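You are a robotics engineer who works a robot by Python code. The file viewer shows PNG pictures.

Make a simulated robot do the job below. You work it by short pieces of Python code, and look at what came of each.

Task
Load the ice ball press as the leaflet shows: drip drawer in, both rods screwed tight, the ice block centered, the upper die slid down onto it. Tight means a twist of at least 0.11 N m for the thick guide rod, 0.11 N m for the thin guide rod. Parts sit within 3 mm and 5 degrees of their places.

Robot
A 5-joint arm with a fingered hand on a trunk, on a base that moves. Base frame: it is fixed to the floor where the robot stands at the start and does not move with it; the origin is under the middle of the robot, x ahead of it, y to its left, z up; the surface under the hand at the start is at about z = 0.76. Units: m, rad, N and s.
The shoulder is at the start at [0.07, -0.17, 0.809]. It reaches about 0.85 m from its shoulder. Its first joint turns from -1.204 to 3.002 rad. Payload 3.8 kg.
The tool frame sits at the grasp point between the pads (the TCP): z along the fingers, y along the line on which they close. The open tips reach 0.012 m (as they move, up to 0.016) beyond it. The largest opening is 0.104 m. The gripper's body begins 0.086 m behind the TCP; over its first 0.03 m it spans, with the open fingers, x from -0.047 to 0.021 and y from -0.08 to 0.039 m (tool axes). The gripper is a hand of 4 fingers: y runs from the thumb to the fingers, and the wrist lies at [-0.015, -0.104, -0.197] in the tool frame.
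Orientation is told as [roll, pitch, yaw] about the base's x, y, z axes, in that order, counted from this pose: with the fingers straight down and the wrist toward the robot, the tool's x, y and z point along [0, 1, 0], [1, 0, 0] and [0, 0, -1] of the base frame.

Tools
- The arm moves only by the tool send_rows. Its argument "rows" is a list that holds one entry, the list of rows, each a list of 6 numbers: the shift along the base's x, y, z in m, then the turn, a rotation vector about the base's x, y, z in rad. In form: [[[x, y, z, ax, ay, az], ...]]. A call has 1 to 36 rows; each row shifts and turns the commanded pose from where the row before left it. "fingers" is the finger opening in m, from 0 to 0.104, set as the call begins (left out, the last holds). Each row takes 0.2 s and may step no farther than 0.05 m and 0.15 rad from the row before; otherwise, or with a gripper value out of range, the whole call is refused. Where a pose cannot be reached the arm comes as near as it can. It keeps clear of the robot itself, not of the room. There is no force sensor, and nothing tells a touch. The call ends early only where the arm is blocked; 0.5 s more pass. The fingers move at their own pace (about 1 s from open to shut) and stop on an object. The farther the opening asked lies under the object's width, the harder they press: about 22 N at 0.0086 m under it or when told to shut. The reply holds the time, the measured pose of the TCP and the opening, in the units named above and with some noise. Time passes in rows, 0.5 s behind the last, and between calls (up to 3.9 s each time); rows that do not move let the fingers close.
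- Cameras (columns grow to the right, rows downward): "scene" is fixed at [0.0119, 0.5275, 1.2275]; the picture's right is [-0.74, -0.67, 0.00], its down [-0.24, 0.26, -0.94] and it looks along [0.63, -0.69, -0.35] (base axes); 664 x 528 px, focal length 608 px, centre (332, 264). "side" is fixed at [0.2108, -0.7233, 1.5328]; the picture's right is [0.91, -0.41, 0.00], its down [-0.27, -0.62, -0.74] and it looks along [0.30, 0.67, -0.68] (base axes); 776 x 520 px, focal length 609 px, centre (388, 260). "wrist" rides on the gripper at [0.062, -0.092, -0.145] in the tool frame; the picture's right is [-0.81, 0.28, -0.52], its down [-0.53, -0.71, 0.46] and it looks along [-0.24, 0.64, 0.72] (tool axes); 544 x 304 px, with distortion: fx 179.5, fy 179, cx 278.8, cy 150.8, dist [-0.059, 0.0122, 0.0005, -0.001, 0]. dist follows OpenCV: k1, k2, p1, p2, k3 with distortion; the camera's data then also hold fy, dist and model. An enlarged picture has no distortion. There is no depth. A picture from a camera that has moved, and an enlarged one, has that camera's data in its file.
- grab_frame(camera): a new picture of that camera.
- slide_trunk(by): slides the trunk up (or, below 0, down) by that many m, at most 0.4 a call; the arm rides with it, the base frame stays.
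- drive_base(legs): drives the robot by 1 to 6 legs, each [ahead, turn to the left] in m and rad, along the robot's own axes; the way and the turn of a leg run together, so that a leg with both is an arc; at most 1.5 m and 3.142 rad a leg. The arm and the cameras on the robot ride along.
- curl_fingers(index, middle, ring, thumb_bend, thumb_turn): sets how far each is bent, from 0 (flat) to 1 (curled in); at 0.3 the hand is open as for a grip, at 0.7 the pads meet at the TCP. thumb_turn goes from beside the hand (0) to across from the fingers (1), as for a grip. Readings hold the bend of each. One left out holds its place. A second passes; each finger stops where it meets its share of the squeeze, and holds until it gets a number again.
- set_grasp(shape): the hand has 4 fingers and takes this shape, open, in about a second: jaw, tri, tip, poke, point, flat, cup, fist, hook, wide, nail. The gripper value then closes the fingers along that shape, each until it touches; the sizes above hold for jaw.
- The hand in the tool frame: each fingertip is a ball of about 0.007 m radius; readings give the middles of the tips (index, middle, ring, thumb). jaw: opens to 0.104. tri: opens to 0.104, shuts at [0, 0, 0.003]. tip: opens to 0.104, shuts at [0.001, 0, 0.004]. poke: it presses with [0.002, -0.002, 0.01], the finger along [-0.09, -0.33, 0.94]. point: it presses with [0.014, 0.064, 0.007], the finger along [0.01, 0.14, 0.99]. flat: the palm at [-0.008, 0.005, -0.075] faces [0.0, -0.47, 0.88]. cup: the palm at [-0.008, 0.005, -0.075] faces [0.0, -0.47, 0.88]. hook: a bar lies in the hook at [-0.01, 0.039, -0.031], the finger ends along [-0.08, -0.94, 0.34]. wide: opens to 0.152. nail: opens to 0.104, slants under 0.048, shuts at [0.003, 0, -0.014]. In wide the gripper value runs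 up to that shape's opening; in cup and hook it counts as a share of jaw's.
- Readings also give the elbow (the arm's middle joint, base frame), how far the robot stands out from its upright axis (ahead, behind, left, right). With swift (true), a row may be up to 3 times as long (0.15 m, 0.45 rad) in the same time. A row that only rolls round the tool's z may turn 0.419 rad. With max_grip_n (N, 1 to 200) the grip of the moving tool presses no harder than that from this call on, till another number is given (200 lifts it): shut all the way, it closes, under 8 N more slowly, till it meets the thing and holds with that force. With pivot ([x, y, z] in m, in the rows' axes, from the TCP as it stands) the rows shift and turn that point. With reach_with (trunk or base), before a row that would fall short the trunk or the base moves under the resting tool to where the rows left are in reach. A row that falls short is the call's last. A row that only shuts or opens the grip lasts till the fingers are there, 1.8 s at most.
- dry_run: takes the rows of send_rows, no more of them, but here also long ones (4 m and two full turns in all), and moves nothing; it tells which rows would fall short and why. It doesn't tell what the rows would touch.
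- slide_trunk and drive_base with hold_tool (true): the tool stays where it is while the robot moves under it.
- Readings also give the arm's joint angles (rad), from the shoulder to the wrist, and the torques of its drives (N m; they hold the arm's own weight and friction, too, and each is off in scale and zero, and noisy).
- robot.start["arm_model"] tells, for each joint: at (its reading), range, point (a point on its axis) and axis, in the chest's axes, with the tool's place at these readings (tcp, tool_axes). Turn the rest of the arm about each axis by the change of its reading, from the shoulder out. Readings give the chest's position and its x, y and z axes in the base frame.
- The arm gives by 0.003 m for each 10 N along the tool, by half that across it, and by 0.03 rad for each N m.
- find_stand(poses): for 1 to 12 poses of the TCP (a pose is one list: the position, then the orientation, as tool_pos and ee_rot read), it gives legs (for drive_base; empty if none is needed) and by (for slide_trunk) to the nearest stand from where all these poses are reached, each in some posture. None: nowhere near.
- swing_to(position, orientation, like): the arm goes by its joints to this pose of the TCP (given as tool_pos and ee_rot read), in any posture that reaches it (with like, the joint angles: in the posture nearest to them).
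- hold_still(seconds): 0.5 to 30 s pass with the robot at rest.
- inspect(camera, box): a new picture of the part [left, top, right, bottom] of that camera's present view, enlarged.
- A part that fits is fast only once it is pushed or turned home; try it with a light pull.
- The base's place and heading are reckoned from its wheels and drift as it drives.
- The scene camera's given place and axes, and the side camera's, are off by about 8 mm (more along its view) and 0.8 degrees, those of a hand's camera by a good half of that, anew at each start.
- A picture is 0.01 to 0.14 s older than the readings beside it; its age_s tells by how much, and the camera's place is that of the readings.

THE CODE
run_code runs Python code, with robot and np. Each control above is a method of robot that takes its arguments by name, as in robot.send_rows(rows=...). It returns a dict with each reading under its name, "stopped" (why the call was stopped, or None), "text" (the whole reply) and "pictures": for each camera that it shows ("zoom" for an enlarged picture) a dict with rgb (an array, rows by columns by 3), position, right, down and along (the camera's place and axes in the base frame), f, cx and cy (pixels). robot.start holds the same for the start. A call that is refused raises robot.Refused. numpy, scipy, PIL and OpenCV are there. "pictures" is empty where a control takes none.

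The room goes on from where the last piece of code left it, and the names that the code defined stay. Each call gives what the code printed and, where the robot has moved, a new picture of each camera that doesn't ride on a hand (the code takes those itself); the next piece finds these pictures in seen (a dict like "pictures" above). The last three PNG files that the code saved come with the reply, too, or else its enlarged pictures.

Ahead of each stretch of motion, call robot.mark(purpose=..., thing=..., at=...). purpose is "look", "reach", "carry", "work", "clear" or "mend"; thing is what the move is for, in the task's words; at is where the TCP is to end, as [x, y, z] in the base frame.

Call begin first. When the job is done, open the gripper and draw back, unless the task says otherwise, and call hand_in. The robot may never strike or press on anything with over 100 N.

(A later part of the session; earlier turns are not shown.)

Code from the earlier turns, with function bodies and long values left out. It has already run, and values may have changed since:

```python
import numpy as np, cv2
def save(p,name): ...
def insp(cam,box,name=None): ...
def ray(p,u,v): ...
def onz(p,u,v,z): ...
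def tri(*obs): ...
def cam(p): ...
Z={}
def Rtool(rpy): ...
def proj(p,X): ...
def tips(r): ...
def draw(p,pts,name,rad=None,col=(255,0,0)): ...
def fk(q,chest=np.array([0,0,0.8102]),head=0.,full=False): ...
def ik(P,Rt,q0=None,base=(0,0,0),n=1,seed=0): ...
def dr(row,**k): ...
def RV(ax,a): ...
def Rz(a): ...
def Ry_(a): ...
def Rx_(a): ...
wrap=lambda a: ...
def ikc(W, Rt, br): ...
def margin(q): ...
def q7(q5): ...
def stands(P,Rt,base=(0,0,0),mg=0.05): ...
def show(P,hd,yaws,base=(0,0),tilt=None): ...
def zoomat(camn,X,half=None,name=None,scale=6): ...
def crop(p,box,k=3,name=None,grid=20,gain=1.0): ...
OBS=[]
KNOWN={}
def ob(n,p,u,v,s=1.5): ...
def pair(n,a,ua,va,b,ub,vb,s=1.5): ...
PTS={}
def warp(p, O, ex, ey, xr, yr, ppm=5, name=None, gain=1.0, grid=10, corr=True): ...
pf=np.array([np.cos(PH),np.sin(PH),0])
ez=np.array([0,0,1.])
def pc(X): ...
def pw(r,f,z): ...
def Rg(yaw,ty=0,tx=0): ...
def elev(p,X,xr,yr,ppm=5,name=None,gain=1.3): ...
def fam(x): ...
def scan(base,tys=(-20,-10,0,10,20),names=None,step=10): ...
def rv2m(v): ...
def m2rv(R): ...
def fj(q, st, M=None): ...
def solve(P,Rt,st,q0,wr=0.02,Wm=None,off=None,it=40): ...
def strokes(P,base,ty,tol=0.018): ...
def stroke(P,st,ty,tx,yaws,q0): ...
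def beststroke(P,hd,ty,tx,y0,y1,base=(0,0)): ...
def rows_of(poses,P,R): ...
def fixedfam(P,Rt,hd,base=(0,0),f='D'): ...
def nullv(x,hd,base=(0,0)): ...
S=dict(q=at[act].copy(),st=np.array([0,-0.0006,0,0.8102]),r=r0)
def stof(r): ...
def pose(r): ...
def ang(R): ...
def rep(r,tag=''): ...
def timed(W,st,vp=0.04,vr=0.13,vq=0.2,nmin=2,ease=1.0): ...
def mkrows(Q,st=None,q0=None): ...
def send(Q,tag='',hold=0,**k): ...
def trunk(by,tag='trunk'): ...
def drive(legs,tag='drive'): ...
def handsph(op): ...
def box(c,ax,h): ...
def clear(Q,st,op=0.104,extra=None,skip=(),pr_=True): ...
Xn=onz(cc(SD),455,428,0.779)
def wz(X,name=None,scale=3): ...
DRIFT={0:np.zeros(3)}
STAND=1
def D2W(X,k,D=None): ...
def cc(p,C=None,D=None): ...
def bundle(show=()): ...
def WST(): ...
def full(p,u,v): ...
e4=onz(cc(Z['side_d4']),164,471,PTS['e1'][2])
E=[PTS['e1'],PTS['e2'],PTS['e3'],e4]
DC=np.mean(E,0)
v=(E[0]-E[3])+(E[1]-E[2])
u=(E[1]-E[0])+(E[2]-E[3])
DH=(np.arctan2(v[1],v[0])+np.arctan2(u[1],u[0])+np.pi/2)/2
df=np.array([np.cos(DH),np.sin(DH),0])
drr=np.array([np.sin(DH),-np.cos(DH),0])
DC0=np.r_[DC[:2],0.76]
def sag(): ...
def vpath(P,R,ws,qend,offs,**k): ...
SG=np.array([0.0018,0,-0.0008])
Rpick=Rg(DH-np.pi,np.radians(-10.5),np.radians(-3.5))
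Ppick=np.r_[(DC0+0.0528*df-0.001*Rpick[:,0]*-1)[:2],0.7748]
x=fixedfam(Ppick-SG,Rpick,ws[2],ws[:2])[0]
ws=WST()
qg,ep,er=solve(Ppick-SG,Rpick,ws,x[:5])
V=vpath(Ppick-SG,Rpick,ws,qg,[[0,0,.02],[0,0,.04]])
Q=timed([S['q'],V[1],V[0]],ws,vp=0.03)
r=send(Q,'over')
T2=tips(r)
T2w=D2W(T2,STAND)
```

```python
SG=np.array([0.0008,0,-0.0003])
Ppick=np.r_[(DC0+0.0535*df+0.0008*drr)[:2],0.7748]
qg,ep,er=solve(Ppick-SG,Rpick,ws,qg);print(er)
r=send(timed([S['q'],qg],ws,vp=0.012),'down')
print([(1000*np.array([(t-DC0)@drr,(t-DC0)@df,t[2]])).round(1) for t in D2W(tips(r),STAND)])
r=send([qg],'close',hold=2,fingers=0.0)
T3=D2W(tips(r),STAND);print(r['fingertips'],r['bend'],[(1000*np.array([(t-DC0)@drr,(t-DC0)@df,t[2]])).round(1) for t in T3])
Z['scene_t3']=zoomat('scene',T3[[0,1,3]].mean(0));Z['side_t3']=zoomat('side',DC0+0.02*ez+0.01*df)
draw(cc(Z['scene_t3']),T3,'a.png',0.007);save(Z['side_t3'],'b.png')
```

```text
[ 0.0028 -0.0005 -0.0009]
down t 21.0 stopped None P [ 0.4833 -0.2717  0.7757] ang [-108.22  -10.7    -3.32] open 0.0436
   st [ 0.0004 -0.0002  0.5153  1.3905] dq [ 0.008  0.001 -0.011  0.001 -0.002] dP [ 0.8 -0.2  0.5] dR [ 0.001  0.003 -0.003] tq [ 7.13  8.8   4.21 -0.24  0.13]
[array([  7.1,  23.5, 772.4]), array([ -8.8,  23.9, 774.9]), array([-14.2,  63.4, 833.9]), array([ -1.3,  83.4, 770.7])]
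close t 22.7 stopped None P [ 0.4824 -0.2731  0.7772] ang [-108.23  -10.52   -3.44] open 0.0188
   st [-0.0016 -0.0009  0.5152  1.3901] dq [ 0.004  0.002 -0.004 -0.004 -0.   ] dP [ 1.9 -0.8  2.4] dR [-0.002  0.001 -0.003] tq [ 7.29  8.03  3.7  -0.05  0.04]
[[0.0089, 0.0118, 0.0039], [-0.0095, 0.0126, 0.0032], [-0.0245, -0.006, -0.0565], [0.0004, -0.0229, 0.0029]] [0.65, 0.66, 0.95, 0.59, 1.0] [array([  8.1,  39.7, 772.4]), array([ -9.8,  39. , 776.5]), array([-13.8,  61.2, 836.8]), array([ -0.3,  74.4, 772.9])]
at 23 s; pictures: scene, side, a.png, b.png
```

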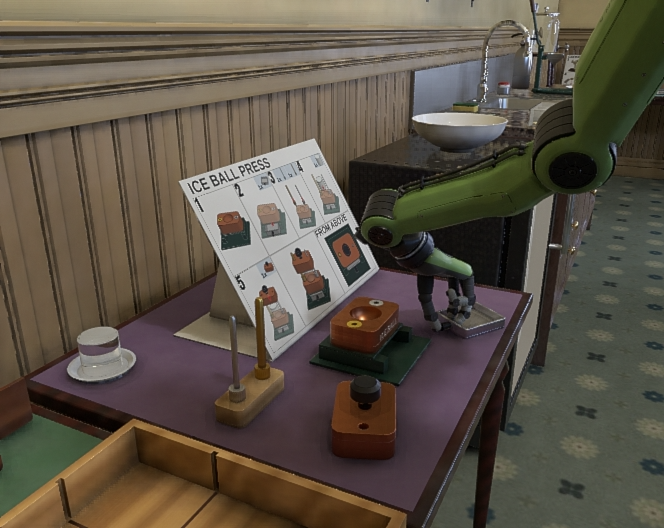

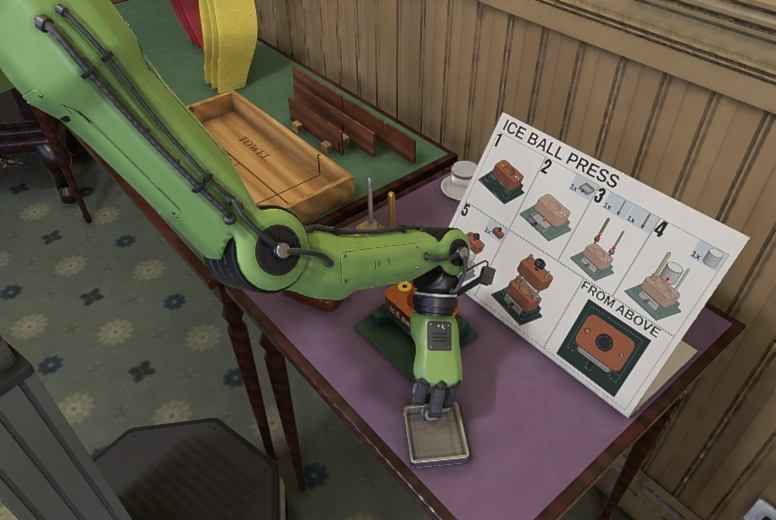

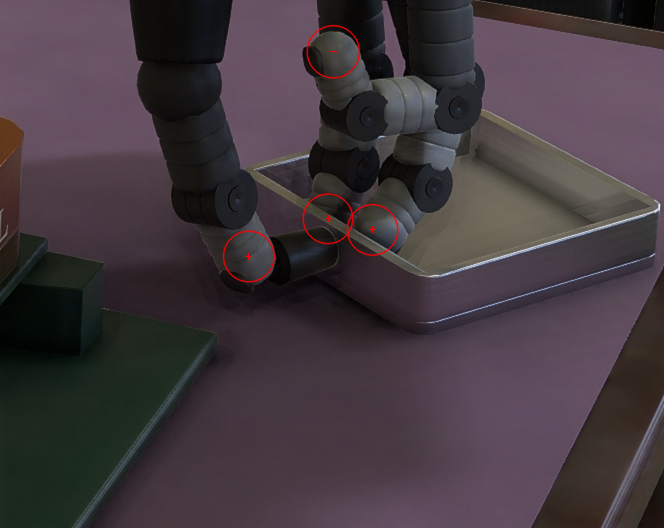

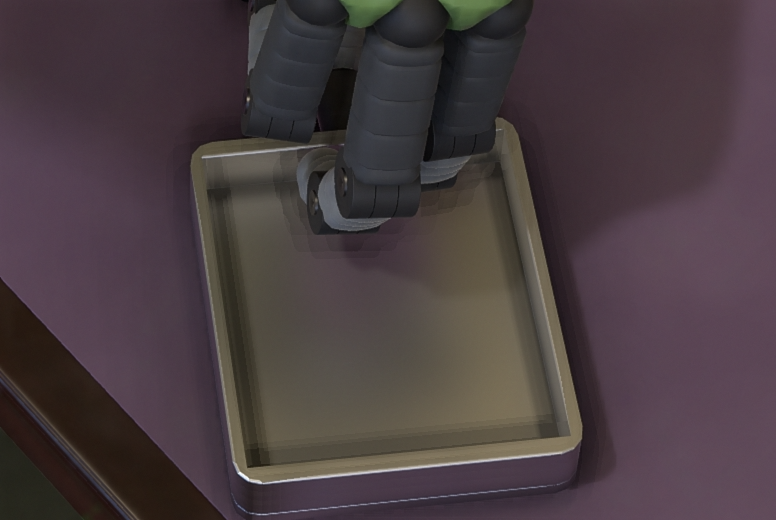

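```python
pg,Rgq,_,_=fj(qg,ws)
Rd_tool=Rgq.T@np.array([-drr,-df,ez]).T      # drawer axes (right, rearward, up) in the tool
cd_tool=Rgq.T@(np.r_[(DC0+0.004*df)[:2],0.759]-(pg+[0.001,0,0.001]))   # middle of its underside
print(cd_tool)
PC=(PTS['gold']+PTS['white'])/2;dv=PTS['white']-PTS['gold'];PH=np.arctan2(dv[0],-dv[1])
pf=np.array([np.cos(PH),np.sin(PH),0]);pr=np.array([np.sin(PH),-np.cos(PH),0]);Rp=np.array([pr,pf,ez]).T;print(PC,np.degrees(PH))
Rins=Rp@Rd_tool.T;print(ang(Rins))
for z in(1.39,1.33):
  for hd in(0.0,0.05,0.1,0.15,0.2,0.25):
    st=(0,0,hd,z);q=np.array([-0.4,0.2,2.0,-0.8,0]);s=''
    for f in(-110,-75,-37):
        q,ep,er=solve(pw(0,f,0.7655),Rins,st,q,off=cd_tool);s+=' %s'%np.degrees(Rp.T@er).round(1)
    print(z,hd,q.round(2),s)
```

```text
[0.0022 0.0485 0.0198]
[ 0.5375 -0.1318  0.825 ] 15.995400639695566
[ 15.97 -10.52  -3.34]
1.39 0.0 [-0.11 -0.03  1.52 -0.68 -0.35]  [-0.6 -2.1 -1.9] [-0.5 -1.7 -1.5] [-0.4 -1.1 -1. ]
1.39 0.05 [-0.14  0.02  1.54 -0.68 -0.28]  [-0.3 -1.8 -1.5] [-0.3 -1.4 -1.3] [-0.2 -1.1 -0.9]
1.39 0.1 [-0.16  0.07  1.56 -0.67 -0.2 ]  [-0.  -1.3 -1.1] [-0.1 -1.1 -1. ] [-0.1 -0.9 -0.8]
1.39 0.15 [-0.19  0.11  1.58 -0.67 -0.13]  [ 0.1 -0.7 -0.6] [ 0.  -0.7 -0.6] [ 0.  -0.7 -0.6]
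1.39 0.2 [-0.22  0.16  1.6  -0.66 -0.05]  [-0.  0.  0.] [ 0.  -0.3 -0.2] [ 0.  -0.4 -0.3]
1.39 0.25 [-0.26  0.21  1.61 -0.65  0.03]  [-0.3  0.8  0.6] [-0.1  0.3  0.2] [ 0. -0. -0.]
1.33 0.0 [-0.14 -0.03  1.76 -0.9  -0.35]  [-0.6 -2.2 -1.9] [-0.5 -1.7 -1.5] [-0.3 -1.1 -0.9]
1.33 0.05 [-0.16  0.02  1.78 -0.89 -0.27]  [-0.3 -1.9 -1.6] [-0.3 -1.6 -1.4] [-0.2 -1.1 -1. ]
1.33 0.1 [-0.19  0.08  1.8  -0.88 -0.19]  [ 0.  -1.5 -1.3] [-0.1 -1.4 -1.2] [-0.1 -1.1 -1. ]
1.33 0.15 [-0.23  0.13  1.82 -0.87 -0.11]  [ 0.1 -1.  -0.8] [ 0.1 -1.1 -0.9] [ 0.  -1.  -0.9]
1.33 0.2 [-0.26  0.19  1.84 -0.86 -0.02]  [ 0.1 -0.3 -0.3] [ 0.2 -0.7 -0.6] [ 0.1 -0.9 -0.7]
1.33 0.25 [-0.3   0.25  1.85 -0.85  0.07]  [-0.2  0.4  0.3] [ 0.1 -0.2 -0.2] [ 0.2 -0.7 -0.5]
at 23 s; pictures: none, as the robot has not moved
```

```python
dsp=np.array([[*(cd_tool+Rd_tool@np.array([a,b,0.009])),0.01] for a in(-0.032,0,0.032) for b in(-0.037,0,0.037)])
st2=np.array([0,0,0.21,1.3904])
qh,ep,er=solve(pw(0,-112,0.855),Rins,st2,[-0.22,0.16,1.6,-0.66,-0.05],off=cd_tool);print(qh,er)
V=vpath(pg,Rpick,ws,qg,[[0,0,.025],[0,0,.07]])
qm=(V[1]+qh)/2;pm,Rm,_,_=fj(qm,ws);print(pm,ang(Rm))
qm,_,er=solve(pm+[-0.01,0,0.025],Rg(np.radians(-38),np.radians(-10),0),ws,qm);print(qm,er)
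Q=timed([S['q'],V[0],V[1],qm,qh],ws,vp=0.035,vr=0.13);print(len(Q))
clear(Q[3:],ws,op=0.02,extra=dsp)
for q in Q[::2]:
    p,R,_,_=fj(q,ws);print(p,ang(R),round((p+dsp[:,:3]@R.T)[:,2].min()-0.009,3))
sts=np.array([[0,0,h,1.3904] for h in np.linspace(0.508,0.19,12)]);_=clear([qh]*12,sts,op=0.02,extra=dsp)
```

```text
[-0.5082  0.3026  2.0898 -0.8747  0.1126] [-0.0066 -0.0049 -0.006 ]
[ 0.4526 -0.1588  0.805 ] [-30.47  -9.26  15.43]
[-0.3024  0.454   1.8361 -1.4575  1.2588] [0.1978 0.1251 0.0176]
24
{'table': (0.026, 9, 28), 'press': (-0.029, 11, 22), 'rails': (-0.001, 9, 25), 'die': (0.012, 16, 20)}
[ 0.4803 -0.2759  0.7866] [-108.37  -10.43   -4.07] 0.77
[ 0.4802 -0.2766  0.8438] [-108.24  -10.05   -7.54] 0.827
[ 0.4805 -0.2479  0.8486] [-94.19  -8.49  -1.36] 0.827
[ 0.4735 -0.2248  0.8421] [-79.65  -8.66   3.81] 0.813
[ 0.4639 -0.203   0.8352] [-64.94  -8.3    8.08] 0.8
[ 0.4532 -0.1816  0.8304] [-50.2   -7.1   11.15] 0.79
[ 0.4428 -0.1593  0.83  ] [-35.55  -5.2   12.62] 0.787
[ 0.4332 -0.1361  0.8344] [-21.03  -3.19  12.2 ] 0.79
[ 0.4247 -0.1135  0.8412] [-6.66 -2.02  9.94] 0.8
[ 0.4184 -0.0924  0.8501] [ 7.36 -2.51  6.1 ] 0.815
[ 0.4155 -0.0732  0.8606] [20.63 -5.36  1.32] 0.834
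[ 0.4161 -0.0588  0.87  ] [30.76 -9.84 -2.74] 0.852
{'press': (0.028, 6, 28), 'rails': (0.064, 8, 22), 'die': (0.024, 1, 20)}
at 23 s; pictures: none, as the robot has not moved
```

```python
ph_=fj(qh,ws)[0]
W=[S['q'],V[0],V[1]];q=V[1]
for s_,z in((0.3,0.895),(0.6,0.905),(0.85,0.89)):
    q=V[1]+(qh-V[1])*s_;p,R,_,_=fj(q,ws);a=ang(R)
    q,_,er=solve(np.r_[p[:2]-[0.01,0],z],Rg(np.radians(a[0]),np.radians(-10),0),ws,q);W.append(q)
W.append(qh)
Q=timed(W,ws,vp=0.035,vr=0.13);print(len(Q),min(margin(q) for q in Q))
c=clear(Q[3:],ws,op=0.02,extra=dsp)
for q in Q[::2]:
    p,R,_,_=fj(q,ws);print(q.round(2),p,ang(R),round((p+dsp[:,:3]@R.T)[:,2].min()-0.009,3))
print(robot.dry_run(rows=[mkrows(Q)])['text'])
```

```text
24 0.025309552311938655
{'table': (0.079, 0, 26), 'press': (0.031, 15, 28), 'rails': (0.067, 0, 12), 'die': (0.024, 20, 20)}
[ 0.14  0.48  1.02 -1.76  2.11] [ 0.4803 -0.2759  0.7865] [-108.37  -10.43   -4.06] 0.77
[ 0.08  0.53  1.27 -1.98  2.1 ] [ 0.4794 -0.2767  0.8432] [-108.33  -10.18   -7.6 ] 0.827
[-0.02  0.55  1.54 -1.97  2.  ] [ 0.4898 -0.2512  0.8691] [-94.68  -6.82  -2.45] 0.849
[-0.11  0.56  1.73 -1.93  1.84] [ 0.4805 -0.23    0.8832] [-80.12  -7.31   0.98] 0.858
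[-0.2   0.57  1.88 -1.88  1.66] [ 0.4647 -0.2119  0.8926] [-65.49  -8.66   3.8 ] 0.864
[-0.27  0.56  1.99 -1.81  1.48] [ 0.4502 -0.1934  0.8988] [-50.77  -9.14   6.39] 0.867
[-0.33  0.55  2.08 -1.7   1.31] [ 0.4432 -0.1692  0.9044] [-36.21  -7.16   7.91] 0.869
[-0.38  0.54  2.14 -1.56  1.12] [ 0.4379 -0.146   0.9073] [-21.78  -5.25   7.83] 0.871
[-0.43  0.51  2.16 -1.42  0.9 ] [ 0.43   -0.1301  0.9013] [-7.3  -5.56  7.21] 0.866
[-0.47  0.46  2.17 -1.27  0.65] [ 0.4186 -0.1081  0.8924] [ 7.06 -5.91  5.91] 0.859
[-0.49  0.39  2.17 -1.1   0.4 ] [ 0.4153 -0.08    0.8898] [20.43 -6.88  1.6 ] 0.863
[-0.51  0.32  2.11 -0.92  0.16] [ 0.4161 -0.0602  0.8753] [ 30.76 -10.07  -2.59] 0.857
every row is in reach
fingertips at the last pose, as now bent (base frame): [[0.423, -0.038, 0.868], [0.433, -0.052, 0.873], [0.416, -0.069, 0.932], [0.4, -0.064, 0.869]]
at 23 s; pictures: scene, side
```

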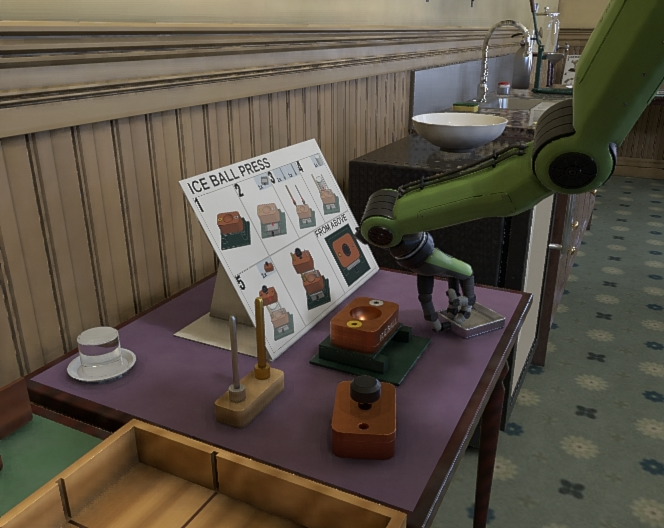

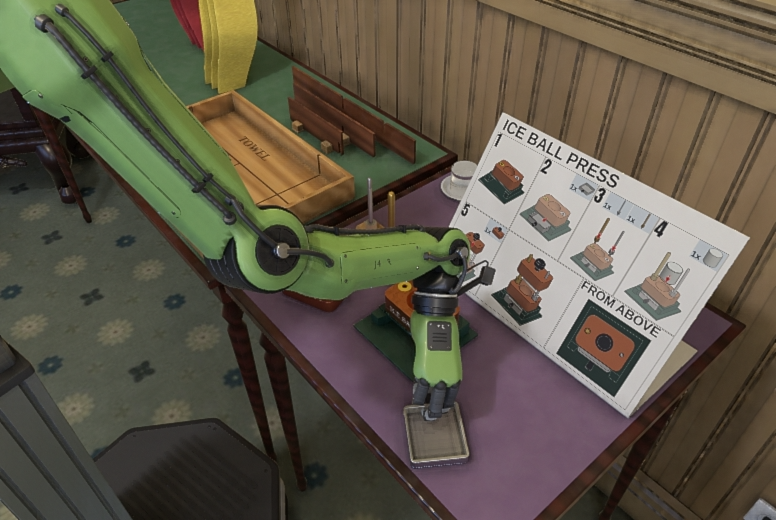

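```python
robot.mark(purpose='carry',thing='drip drawer',at=[float(v) for v in pw(0,-165,0.786)])
r=send(timed([S['q'],V[0],V[1]],ws,vp=0.03),'lift');print(r['fingertips'])
p,R=pose(r);cw=D2W(p+R@cd_tool,STAND)
def dcorn(p,R,zs=(0.018,)): return np.array([p+R@(cd_tool+Rd_tool@np.array([a,b,z])) for z in zs for a,b in((-0.037,-0.041),(0.037,-0.041),(0.037,0.041),(-0.037,0.041))])
Z['scene_l']=zoomat('scene',cw+0.02*df,scale=5);Z['side_l']=zoomat('side',cw+0.01*ez,scale=5)
C4=D2W(dcorn(p,R),STAND);draw(cc(Z['scene_l']),C4,'a.png');draw(cc(Z['side_l']),C4,'b.png')
```

```text
lift t 24.2 stopped None P [ 0.4837 -0.2708  0.8473] ang [-107.55   -9.83   -7.39] open 0.0162
   st [ 0.0006 -0.001   0.5152  1.3916] dq [ 0.005  0.001 -0.    -0.004 -0.002] dP [1.  1.5 1. ] dR [ 0.    -0.002 -0.001] tq [ 6.71 10.67  5.01 -0.76  0.07]
[[0.0086, 0.013, 0.004], [-0.0097, 0.0127, 0.0027], [-0.0249, -0.004, -0.0662], [-0.0004, -0.0203, 0.0032]]
at 24 s; pictures: scene, side, a.png, b.png
```

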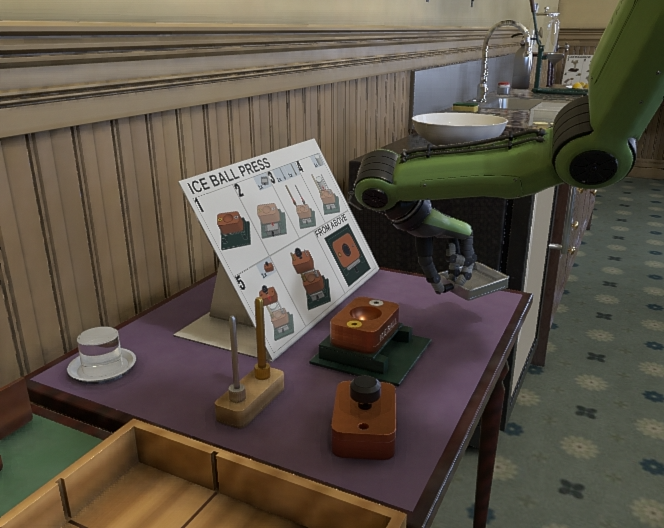

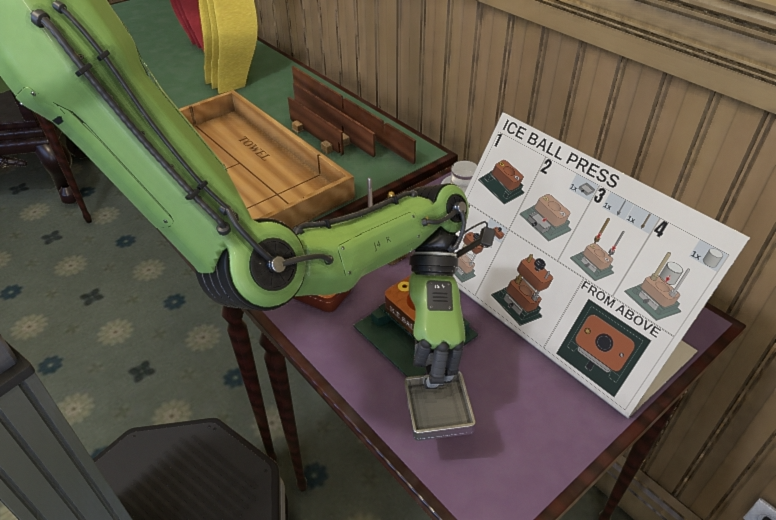

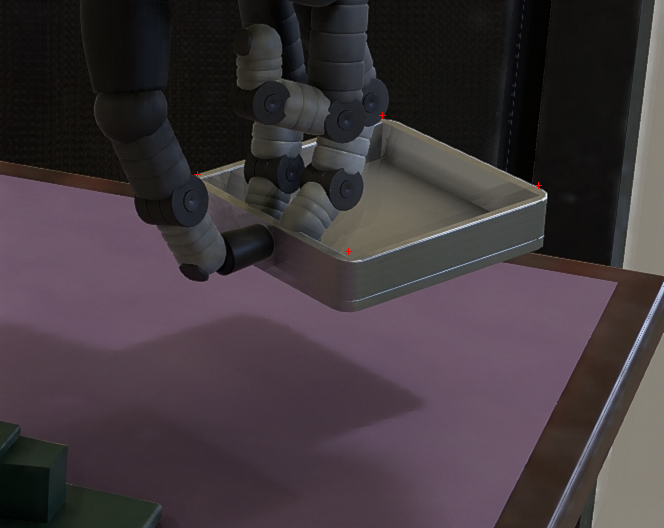

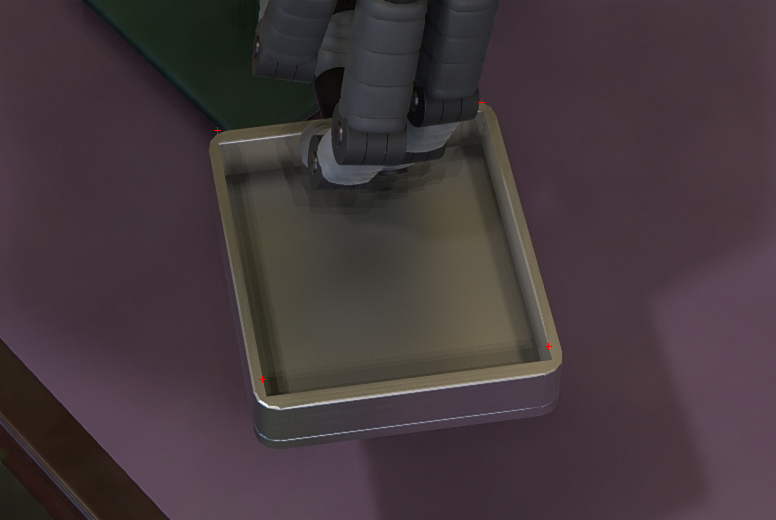

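```python
T=D2W(tips(r),STAND)
pz=zoomat('scene',T[3]);u,v=proj(cc(pz),T[3])[0].astype(int)
_=crop(pz,(u-90,v-90,u+150,v+60),5,'a.png',gain=2.0)
u,v=proj(cc(Z['scene_t3']),T3[3])[0].astype(int)
_=crop(Z['scene_t3'],(u-90,v-90,u+150,v+60),5,'b.png',gain=2.0)
pw_,_=wz(T[3],'c.png',scale=4)
```

```text
at 24 s; pictures: a.png, b.png, c.png
```

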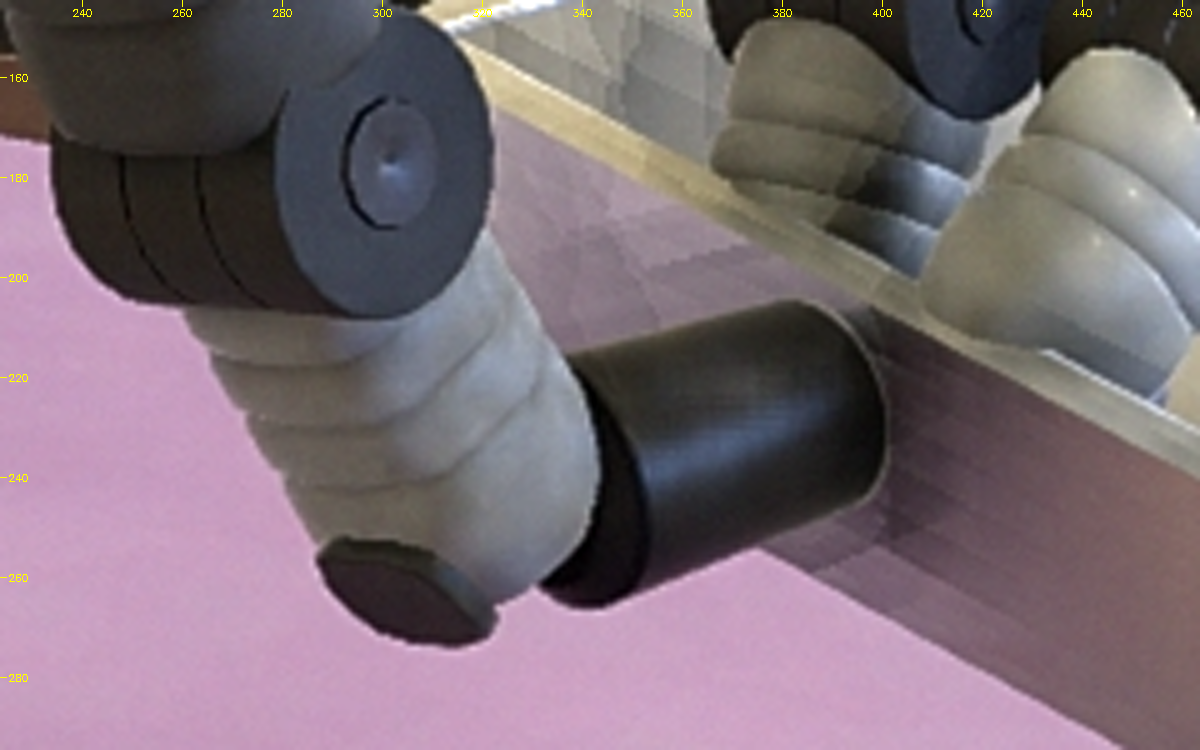

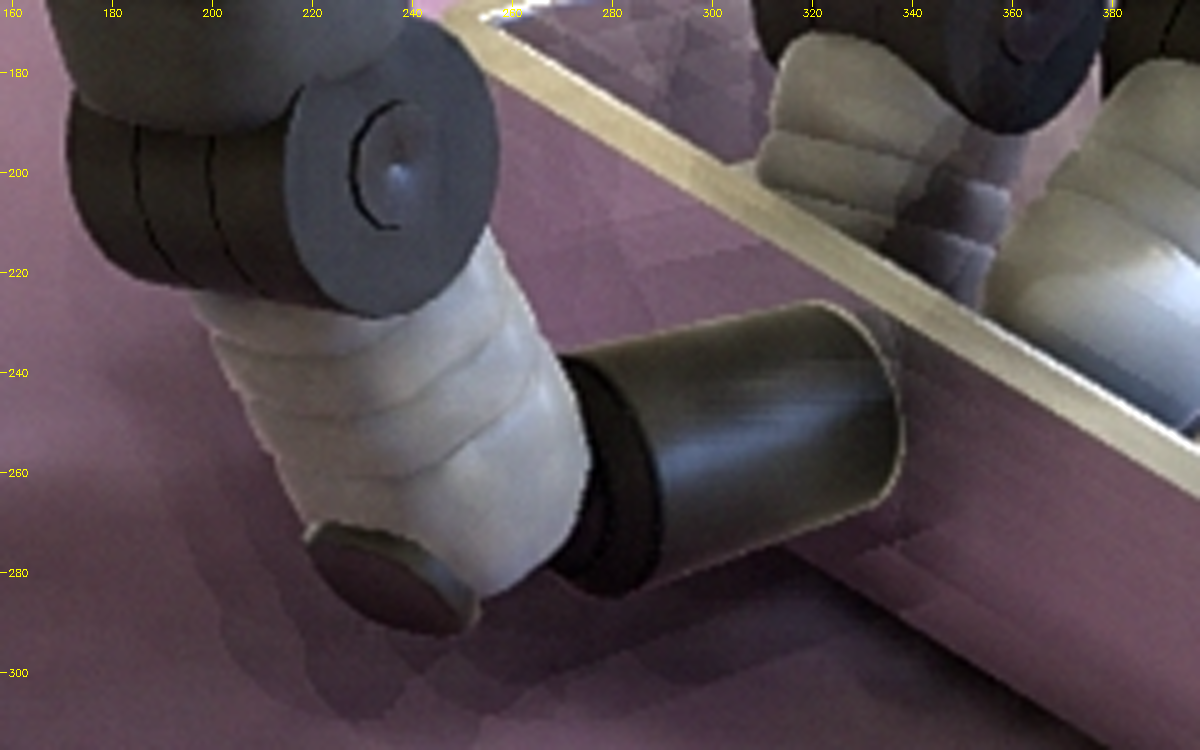

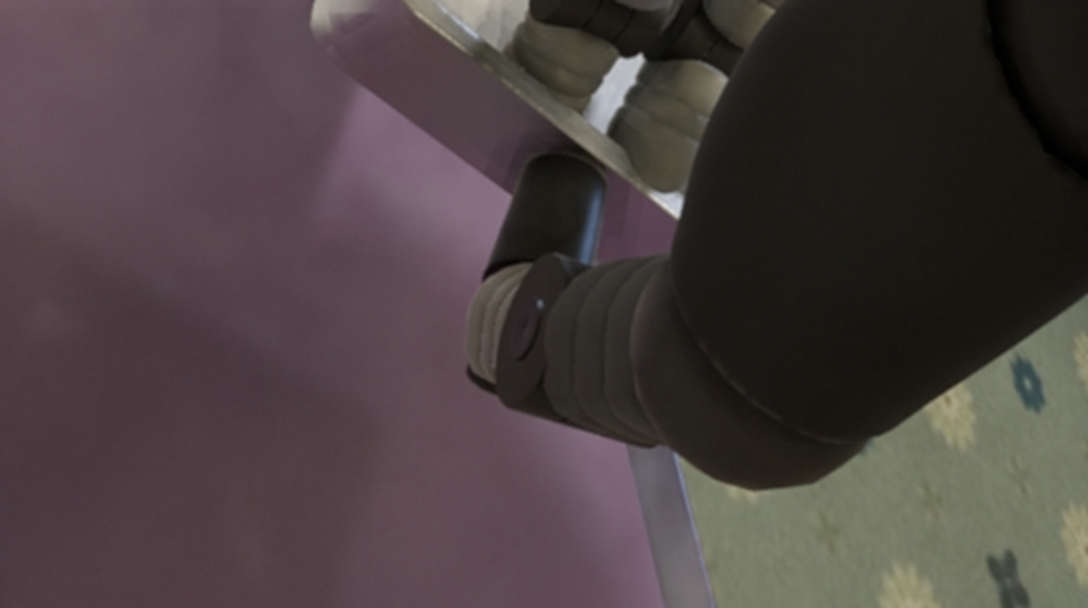

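```python
Q=timed(W[2:],ws,vp=0.035,vr=0.13);c=clear(Q,ws,op=0.02,extra=dsp);print(len(Q))
r=send(Q,'swing');print(r['fingertips'])
assert not r['stopped'] and r['opening']>0.012
r=drive([[0,0.21-ws[2]]]);STAND=2;DRIFT[2]=DRIFT[1]*[1,1,0.42];ws=WST();print(ws)
r2=r;p,R=pose(r);cw=D2W(p+R@cd_tool,STAND);T=D2W(tips(r),STAND)
Z['scene_h']=zoomat('scene',cw-0.02*pf+0.01*ez,scale=5);Z['side_h']=zoomat('side',cw+0.01*ez-0.015*pf,scale=5)
C4=D2W(dcorn(p,R),STAND);draw(cc(Z['scene_h']),np.vstack([C4,T]),'a.png');draw(cc(Z['side_h']),np.vstack([C4,T]),'b.png')
```

```text
{'table': (0.071, 0, 26), 'press': (0.031, 16, 28), 'rails': (0.066, 0, 12), 'die': (0.024, 21, 20)}
22
swing t 29.2 stopped None P [ 0.4172 -0.0523  0.8707] ang [ 32.99 -10.98  -3.68] open 0.0155
   st [ 0.0005 -0.0006  0.5152  1.3916] dq [ 0.002  0.001 -0.008  0.006  0.   ] dP [-0.   0.4 -2.4] dR [ 0.001 -0.003 -0.001] tq [0.57 4.57 7.13 0.8  0.2 ]
[[0.0102, 0.0124, 0.0043], [-0.0097, 0.0127, 0.0027], [-0.0249, -0.004, -0.0662], [-0.0001, -0.0212, 0.003]]
drive t 30.7 stopped None P [ 0.3846 -0.1724  0.8714] ang [ 15.94 -10.87  -3.56] open 0.0158
   st [0.0004 0.001  0.2173 1.3909] dq [ 0.004 -0.001 -0.008  0.006  0.   ] dP [ 1.1 -1.3 -1. ] dR [ 0.002 -0.    -0.001] tq [1.05 4.16 6.89 0.68 0.1 ]
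[0.0001 0.0009 0.2138 1.3904]
at 31 s; pictures: scene, side, a.png, b.png
```

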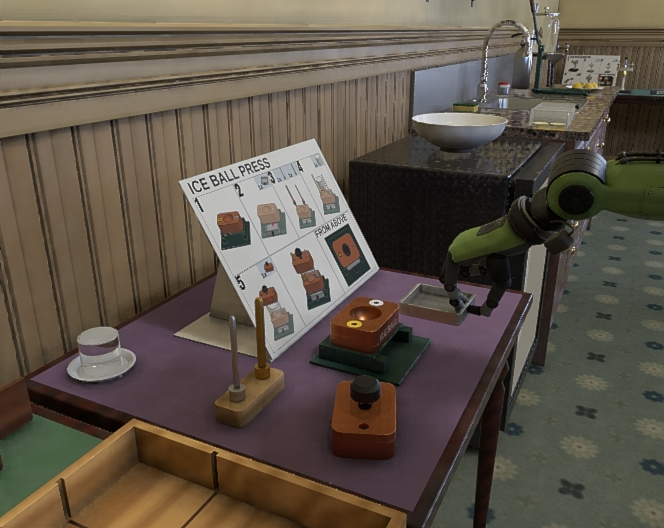

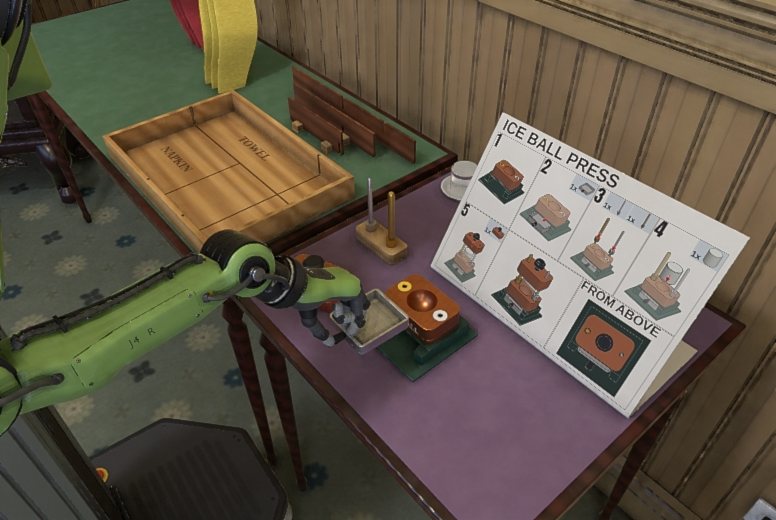

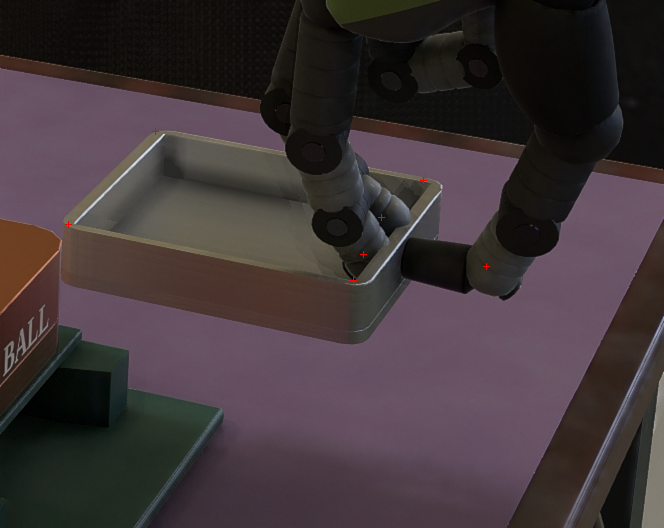

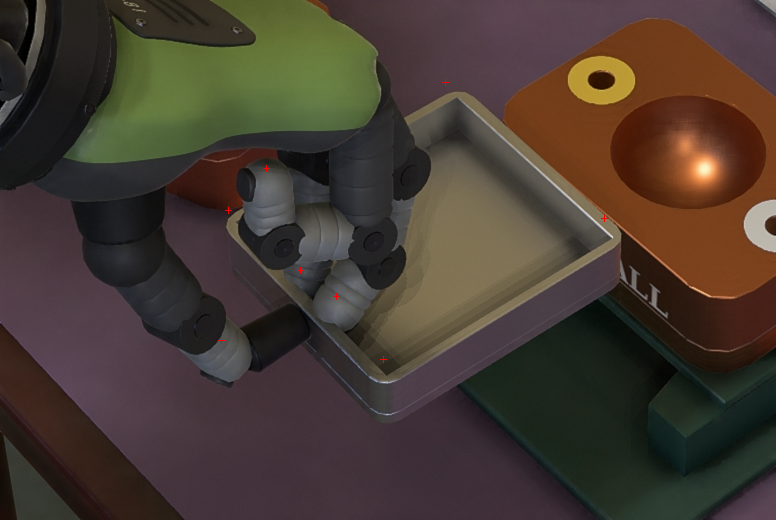

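```python
sh,dh=Z['scene_h'],Z['side_h'];T_=tips(r2)
KNOWN['t2']=(T_[3],0.0012,2);KNOWN['m2']=(T_[1],0.0012,2);KNOWN['r2']=(T_[2],0.0015,2)
pair('t2',sh,494,268,dh,226,356,3);ob('m2',dh,338,303,3);ob('r2',dh,268,183,4)
bundle(['t2','m2','r2','gold','white']);ws=WST()
def updpress():
    global PC,PH,pf,pr,Rp
    PC=(PTS['gold']+PTS['white'])/2;dv=PTS['white']-PTS['gold'];PH=np.arctan2(dv[0],-dv[1])
    pf=np.array([np.cos(PH),np.sin(PH),0]);pr=np.array([np.sin(PH),-np.cos(PH),0]);Rp=np.array([pr,pf,ez]).T
updpress()
Cm=[]
for a,b in(((354,282),(236,223)),((432,183),(385,378)),((164,135),(613,236)),((71,226),(459,97))):
    X,e=tri((cc(sh),*a),(cc(dh),*b));Cm.append(X);print(pc(X).round(1),e)
def kabsch(A,B):
    a,b=A.mean(0),B.mean(0);U,_,Vt=np.linalg.svd((B-b).T@(A-a));R=U@np.diag([1,1,np.linalg.det(U@Vt)])@Vt;return R,b-R@a
Ad=np.array([[-0.037,-0.041,0.018],[0.037,-0.041,0.018],[0.037,0.041,0.018],[-0.037,0.041,0.018]])
Rd,cd=kabsch(Ad,np.array(Cm));print(pc(cd),np.degrees(m2rv(Rp.T@Rd)),1000*(Ad@Rd.T+cd-Cm))
p,R,_,_=fj(S['q'],ws);print(R.T@(cd-p),cd_tool)
```

```text
{'scene': array([ 0.0066, -0.0006, -0.0057, -0.0075, -0.0026,  0.0023]), 'side': array([ 0.0035, -0.0035, -0.0017, -0.0047,  0.0001,  0.0048]), 'wrist': array([ 0.0016, -0.0041, -0.0054,  0.0001,  0.0023,  0.0068])} {0: array([0., 0., 0.]), 1: array([-0.0003, -0.0002, -0.0088]), 2: array([ 0.0002, -0.0007, -0.0116])}
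t2 [ 0.3639 -0.1825  0.866 ] [[0.2, -0.2], [-0.2, -0.6]] [ 0.2 -0.5 -1.2]
m2 [ 0.3984 -0.183   0.8715] [[0.1, 0.4]] [0.1 0.5 0.4]
r2 [ 0.378  -0.1917  0.9403] [[-0.0, -0.3]] [-0.1 -0.4 -0.4]
gold [ 0.5256 -0.0913  0.8252] [[0.2, -0.2], [0.0, 0.1], [-0.0, 0.5]] 
white [ 0.5488 -0.1723  0.8252] [[-0.0, 0.1], [-0.1, -0.1], [-0.2, 0.3]] 
[ -34.2 -150.4  870.2] [np.float64(0.3), np.float64(0.3)]
[  40.  -153.1  870.6] [np.float64(0.4), np.float64(0.4)]
[ 41.5 -70.1 870.3] [np.float64(0.2), np.float64(0.2)]
[-32.1 -67.7 869.6] [np.float64(0.0), np.float64(0.0)]
[   3.9217 -110.4148  852.1653] [-0.3156 -0.4524 -1.568 ] [[ 0.0697  0.1466 -0.0656]
 [ 0.6815  0.5418  0.0569]
 [-0.1569 -0.4477 -0.0595]
 [-0.5944 -0.2407  0.0681]]
[0.0003 0.0501 0.0232] [0.0022 0.0485 0.0198]
at 31 s; pictures: none, as the robot has not moved
```

```python
cd_tool=R.T@(cd-p);Rd_tool=R.T@Rd;Rins=Rp@Rd_tool.T
def dq_(f,z,q,r_=0): return solve(pw(r_,f,z),Rins,ws,q,off=cd_tool)
q=S['q'];W=[q]
for f,z in((-109,0.81),(-106,0.775),(-102,0.7665)):
    q,ep,er=dq_(f,z,q);W.append(q);print(q,np.degrees(Rp.T@er))
for f in(-80,-60,-37):print(np.degrees(Rp.T@dq_(f,0.766,q)[2]))
r=send(timed(W,ws,vp=0.025),'lower')
p,R,_,_=fj(S['q'],ws);cw=p+R@cd_tool
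Z['scene_h2']=zoomat('scene',cw+0.01*ez,scale=6);Z['side_h2']=zoomat('side',cw+0.01*ez+0.01*pf,scale=6)
C4=dcorn(p,R);draw(cc(Z['scene_h2']),C4,'a.png');draw(cc(Z['side_h2']),C4,'b.png')
```

```text
[-0.4868  0.2521  1.9293 -0.7223  0.0487] [ 0.124  -0.4158 -0.341 ]
[-0.4473  0.2202  1.7837 -0.6155  0.0158] [ 0.0648 -0.2722 -0.2256]
[-0.4273  0.2108  1.7417 -0.5932  0.0054] [ 0.0613 -0.2794 -0.2322]
[ 0.088  -0.4729 -0.3948]
[ 0.0954 -0.6022 -0.5045]
[ 0.0904 -0.7001 -0.5888]
lower t 32.2 stopped None P [ 0.3921 -0.1656  0.7842] ang [ 16.98 -10.57  -3.96] open 0.0147
   st [0.0001 0.0007 0.2181 1.3909] dq [ 0.005 -0.003 -0.014  0.01   0.002] dP [ 1.7  0.6 -2.3] dR [ 0.004 -0.    -0.006] tq [1.52 3.51 6.96 0.86 0.12]
at 32 s; pictures: scene, side, a.png, b.png
```

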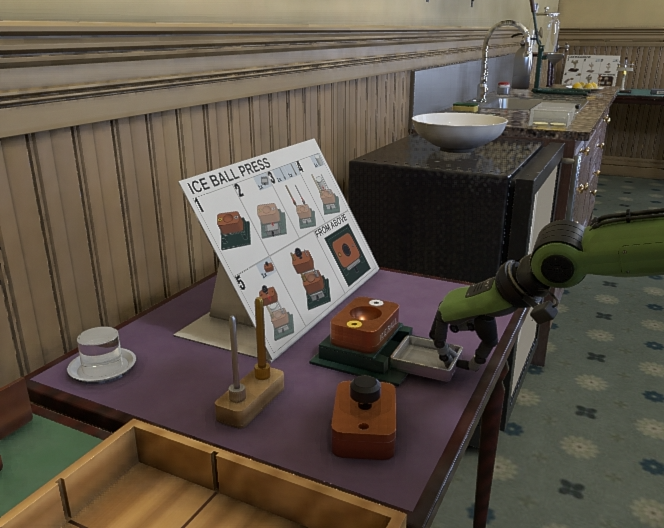

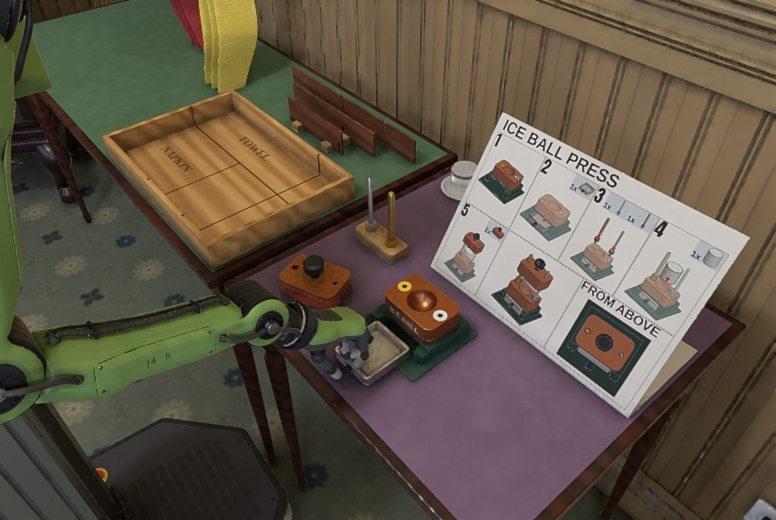

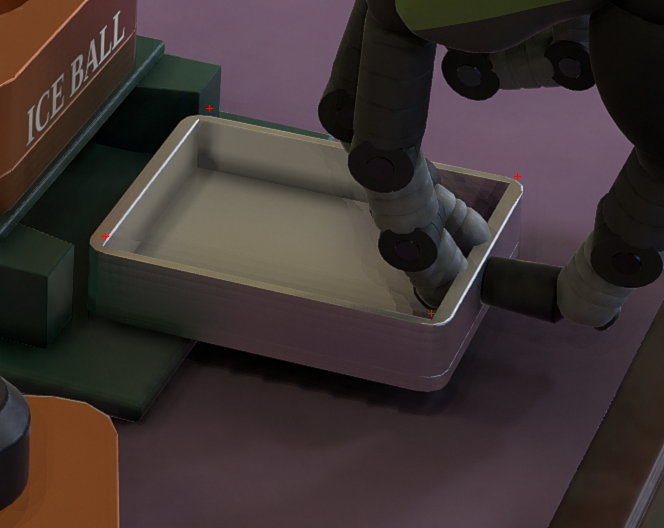

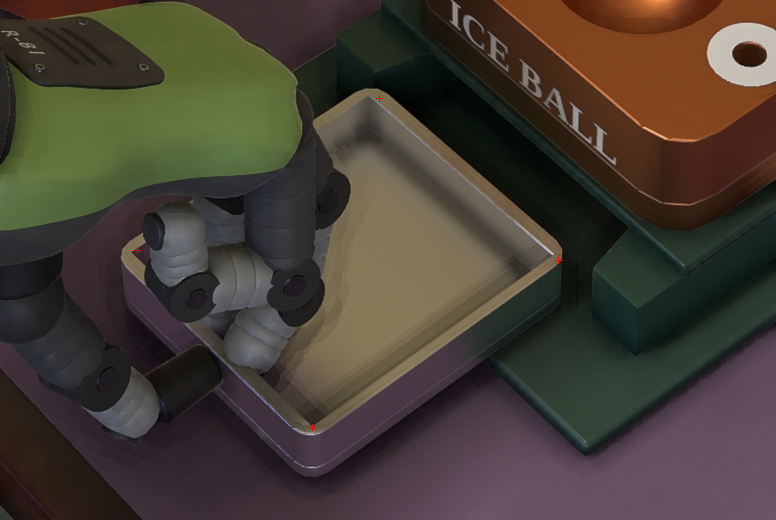

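```python
sh,dh=cc(Z['scene_h2']),cc(Z['side_h2']);Cm=[]
for a,b in(((433,318),(133,252)),((512,183),(314,425)),((199,119),(552,254)),((103,247),(373,96))):
    X,e=tri((sh,*a),(dh,*b));Cm.append(X);print(pc(X).round(1),e)
Rd,cd=kabsch(Ad,np.array(Cm));print(pc(cd),np.degrees(m2rv(Rp.T@Rd)))
print('rail R inner top',pc(tri((sh,202,93),(dh,593,271))[0]),'outer',pc(tri((sh,221,65),(dh,636,309))[0]),'deck R',pc(tri((sh,164,41),(dh,683,270))[0]),'rail L',pc(tri((sh,72,241),(dh,374,72))[0]))
print('rail R bottom outer',pc(onz(dh,636,353,0.765)), 'plate', pc(tri((sh,140,415),(dh,228,120))[0]))
print(S['r']['fingertips'])
A=warp(Z['scene_h2'],pw(0,-39,0.76),pr,ez,(-70,70),(-5,45),7,'a.png',2.2,5)
```

```text
[ -37.9 -143.6  783.5] [np.float64(0.1), np.float64(0.1)]
[  35.7 -142.2  783. ] [np.float64(0.3), np.float64(0.3)]
[ 33.4 -60.  783. ] [np.float64(0.1), np.float64(0.1)]
[-39.4 -61.1 782.8] [np.float64(0.2), np.float64(0.2)]
[  -2.0808 -101.8055  765.0827] [-0.2648  0.0925  1.1919]
rail R inner top [ 45.3416 -56.4107 784.322 ] outer [ 61.8965 -56.1193 784.746 ] deck R [ 62.1907 -39.8603 788.0565] rail L [-44.6656 -55.7103 785.1604]
rail R bottom outer [ 61.6677 -55.2685 765.    ] plate [-74.0302 -85.0694 761.0002]
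[[0.0084, 0.0122, 0.0042], [-0.0081, 0.0137, 0.0029], [-0.0249, -0.004, -0.0662], [-0.0004, -0.0192, 0.0036]]
at 32 s; pictures: a.png
```

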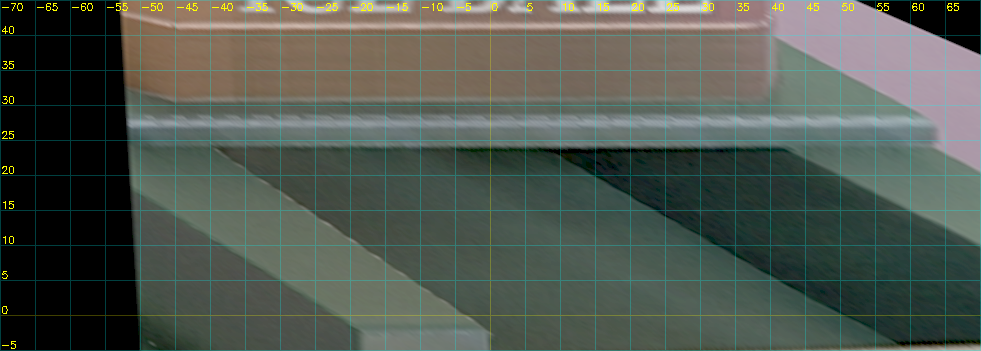

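```python
p,R,_,_=fj(S['q'],ws);cd_tool=R.T@(cd-p);Rd_tool=R.T@Rd;Rins=Rp@Rd_tool.T
q=S['q'];W=[q]
for f in(-94,-80,-60,-39):
    q,ep,er=dq_(f,0.7651,q,0.2);W.append(q);print(np.degrees(Rp.T@er))
Q=timed(W,ws,vp=0.009);print(len(Q),pc(fj(Q[-1],ws)[0]))
robot.mark(purpose='work',thing='drip drawer',at=[float(v) for v in fj(Q[-1],ws)[0]])
r=send(Q,'slide');print(r['fingertips'])
Z['scene_h3']=zoomat('scene',pw(0,-60,0.79),name='a.png');Z['side_h3']=zoomat('side',pw(0,-60,0.79),name='b.png')
```

```text
[-0.1042  0.4841  0.4026]
[-0.0704  0.3622  0.3022]
[-0.0377  0.227   0.1903]
[-0.018   0.1298  0.1093]
10 [ -1.4905 -90.8257 785.7509]
slide t 34.5 stopped None P [ 0.4514 -0.1513  0.7845] ang [ 15.76 -10.46  -4.37] open 0.0143
   st [0.0001 0.0005 0.218  1.3909] dq [ 0.     0.001 -0.009  0.012  0.008] dP [ 0.6 -1.6 -1.8] dR [ 0.006 -0.002 -0.007] tq [4.38 3.15 7.3  0.78 0.17]
[[0.0096, 0.0112, 0.0043], [-0.0077, 0.0132, 0.0041], [-0.0249, -0.004, -0.0662], [-0.0004, -0.0192, 0.0036]]
at 35 s; pictures: scene, side, a.png, b.png
```

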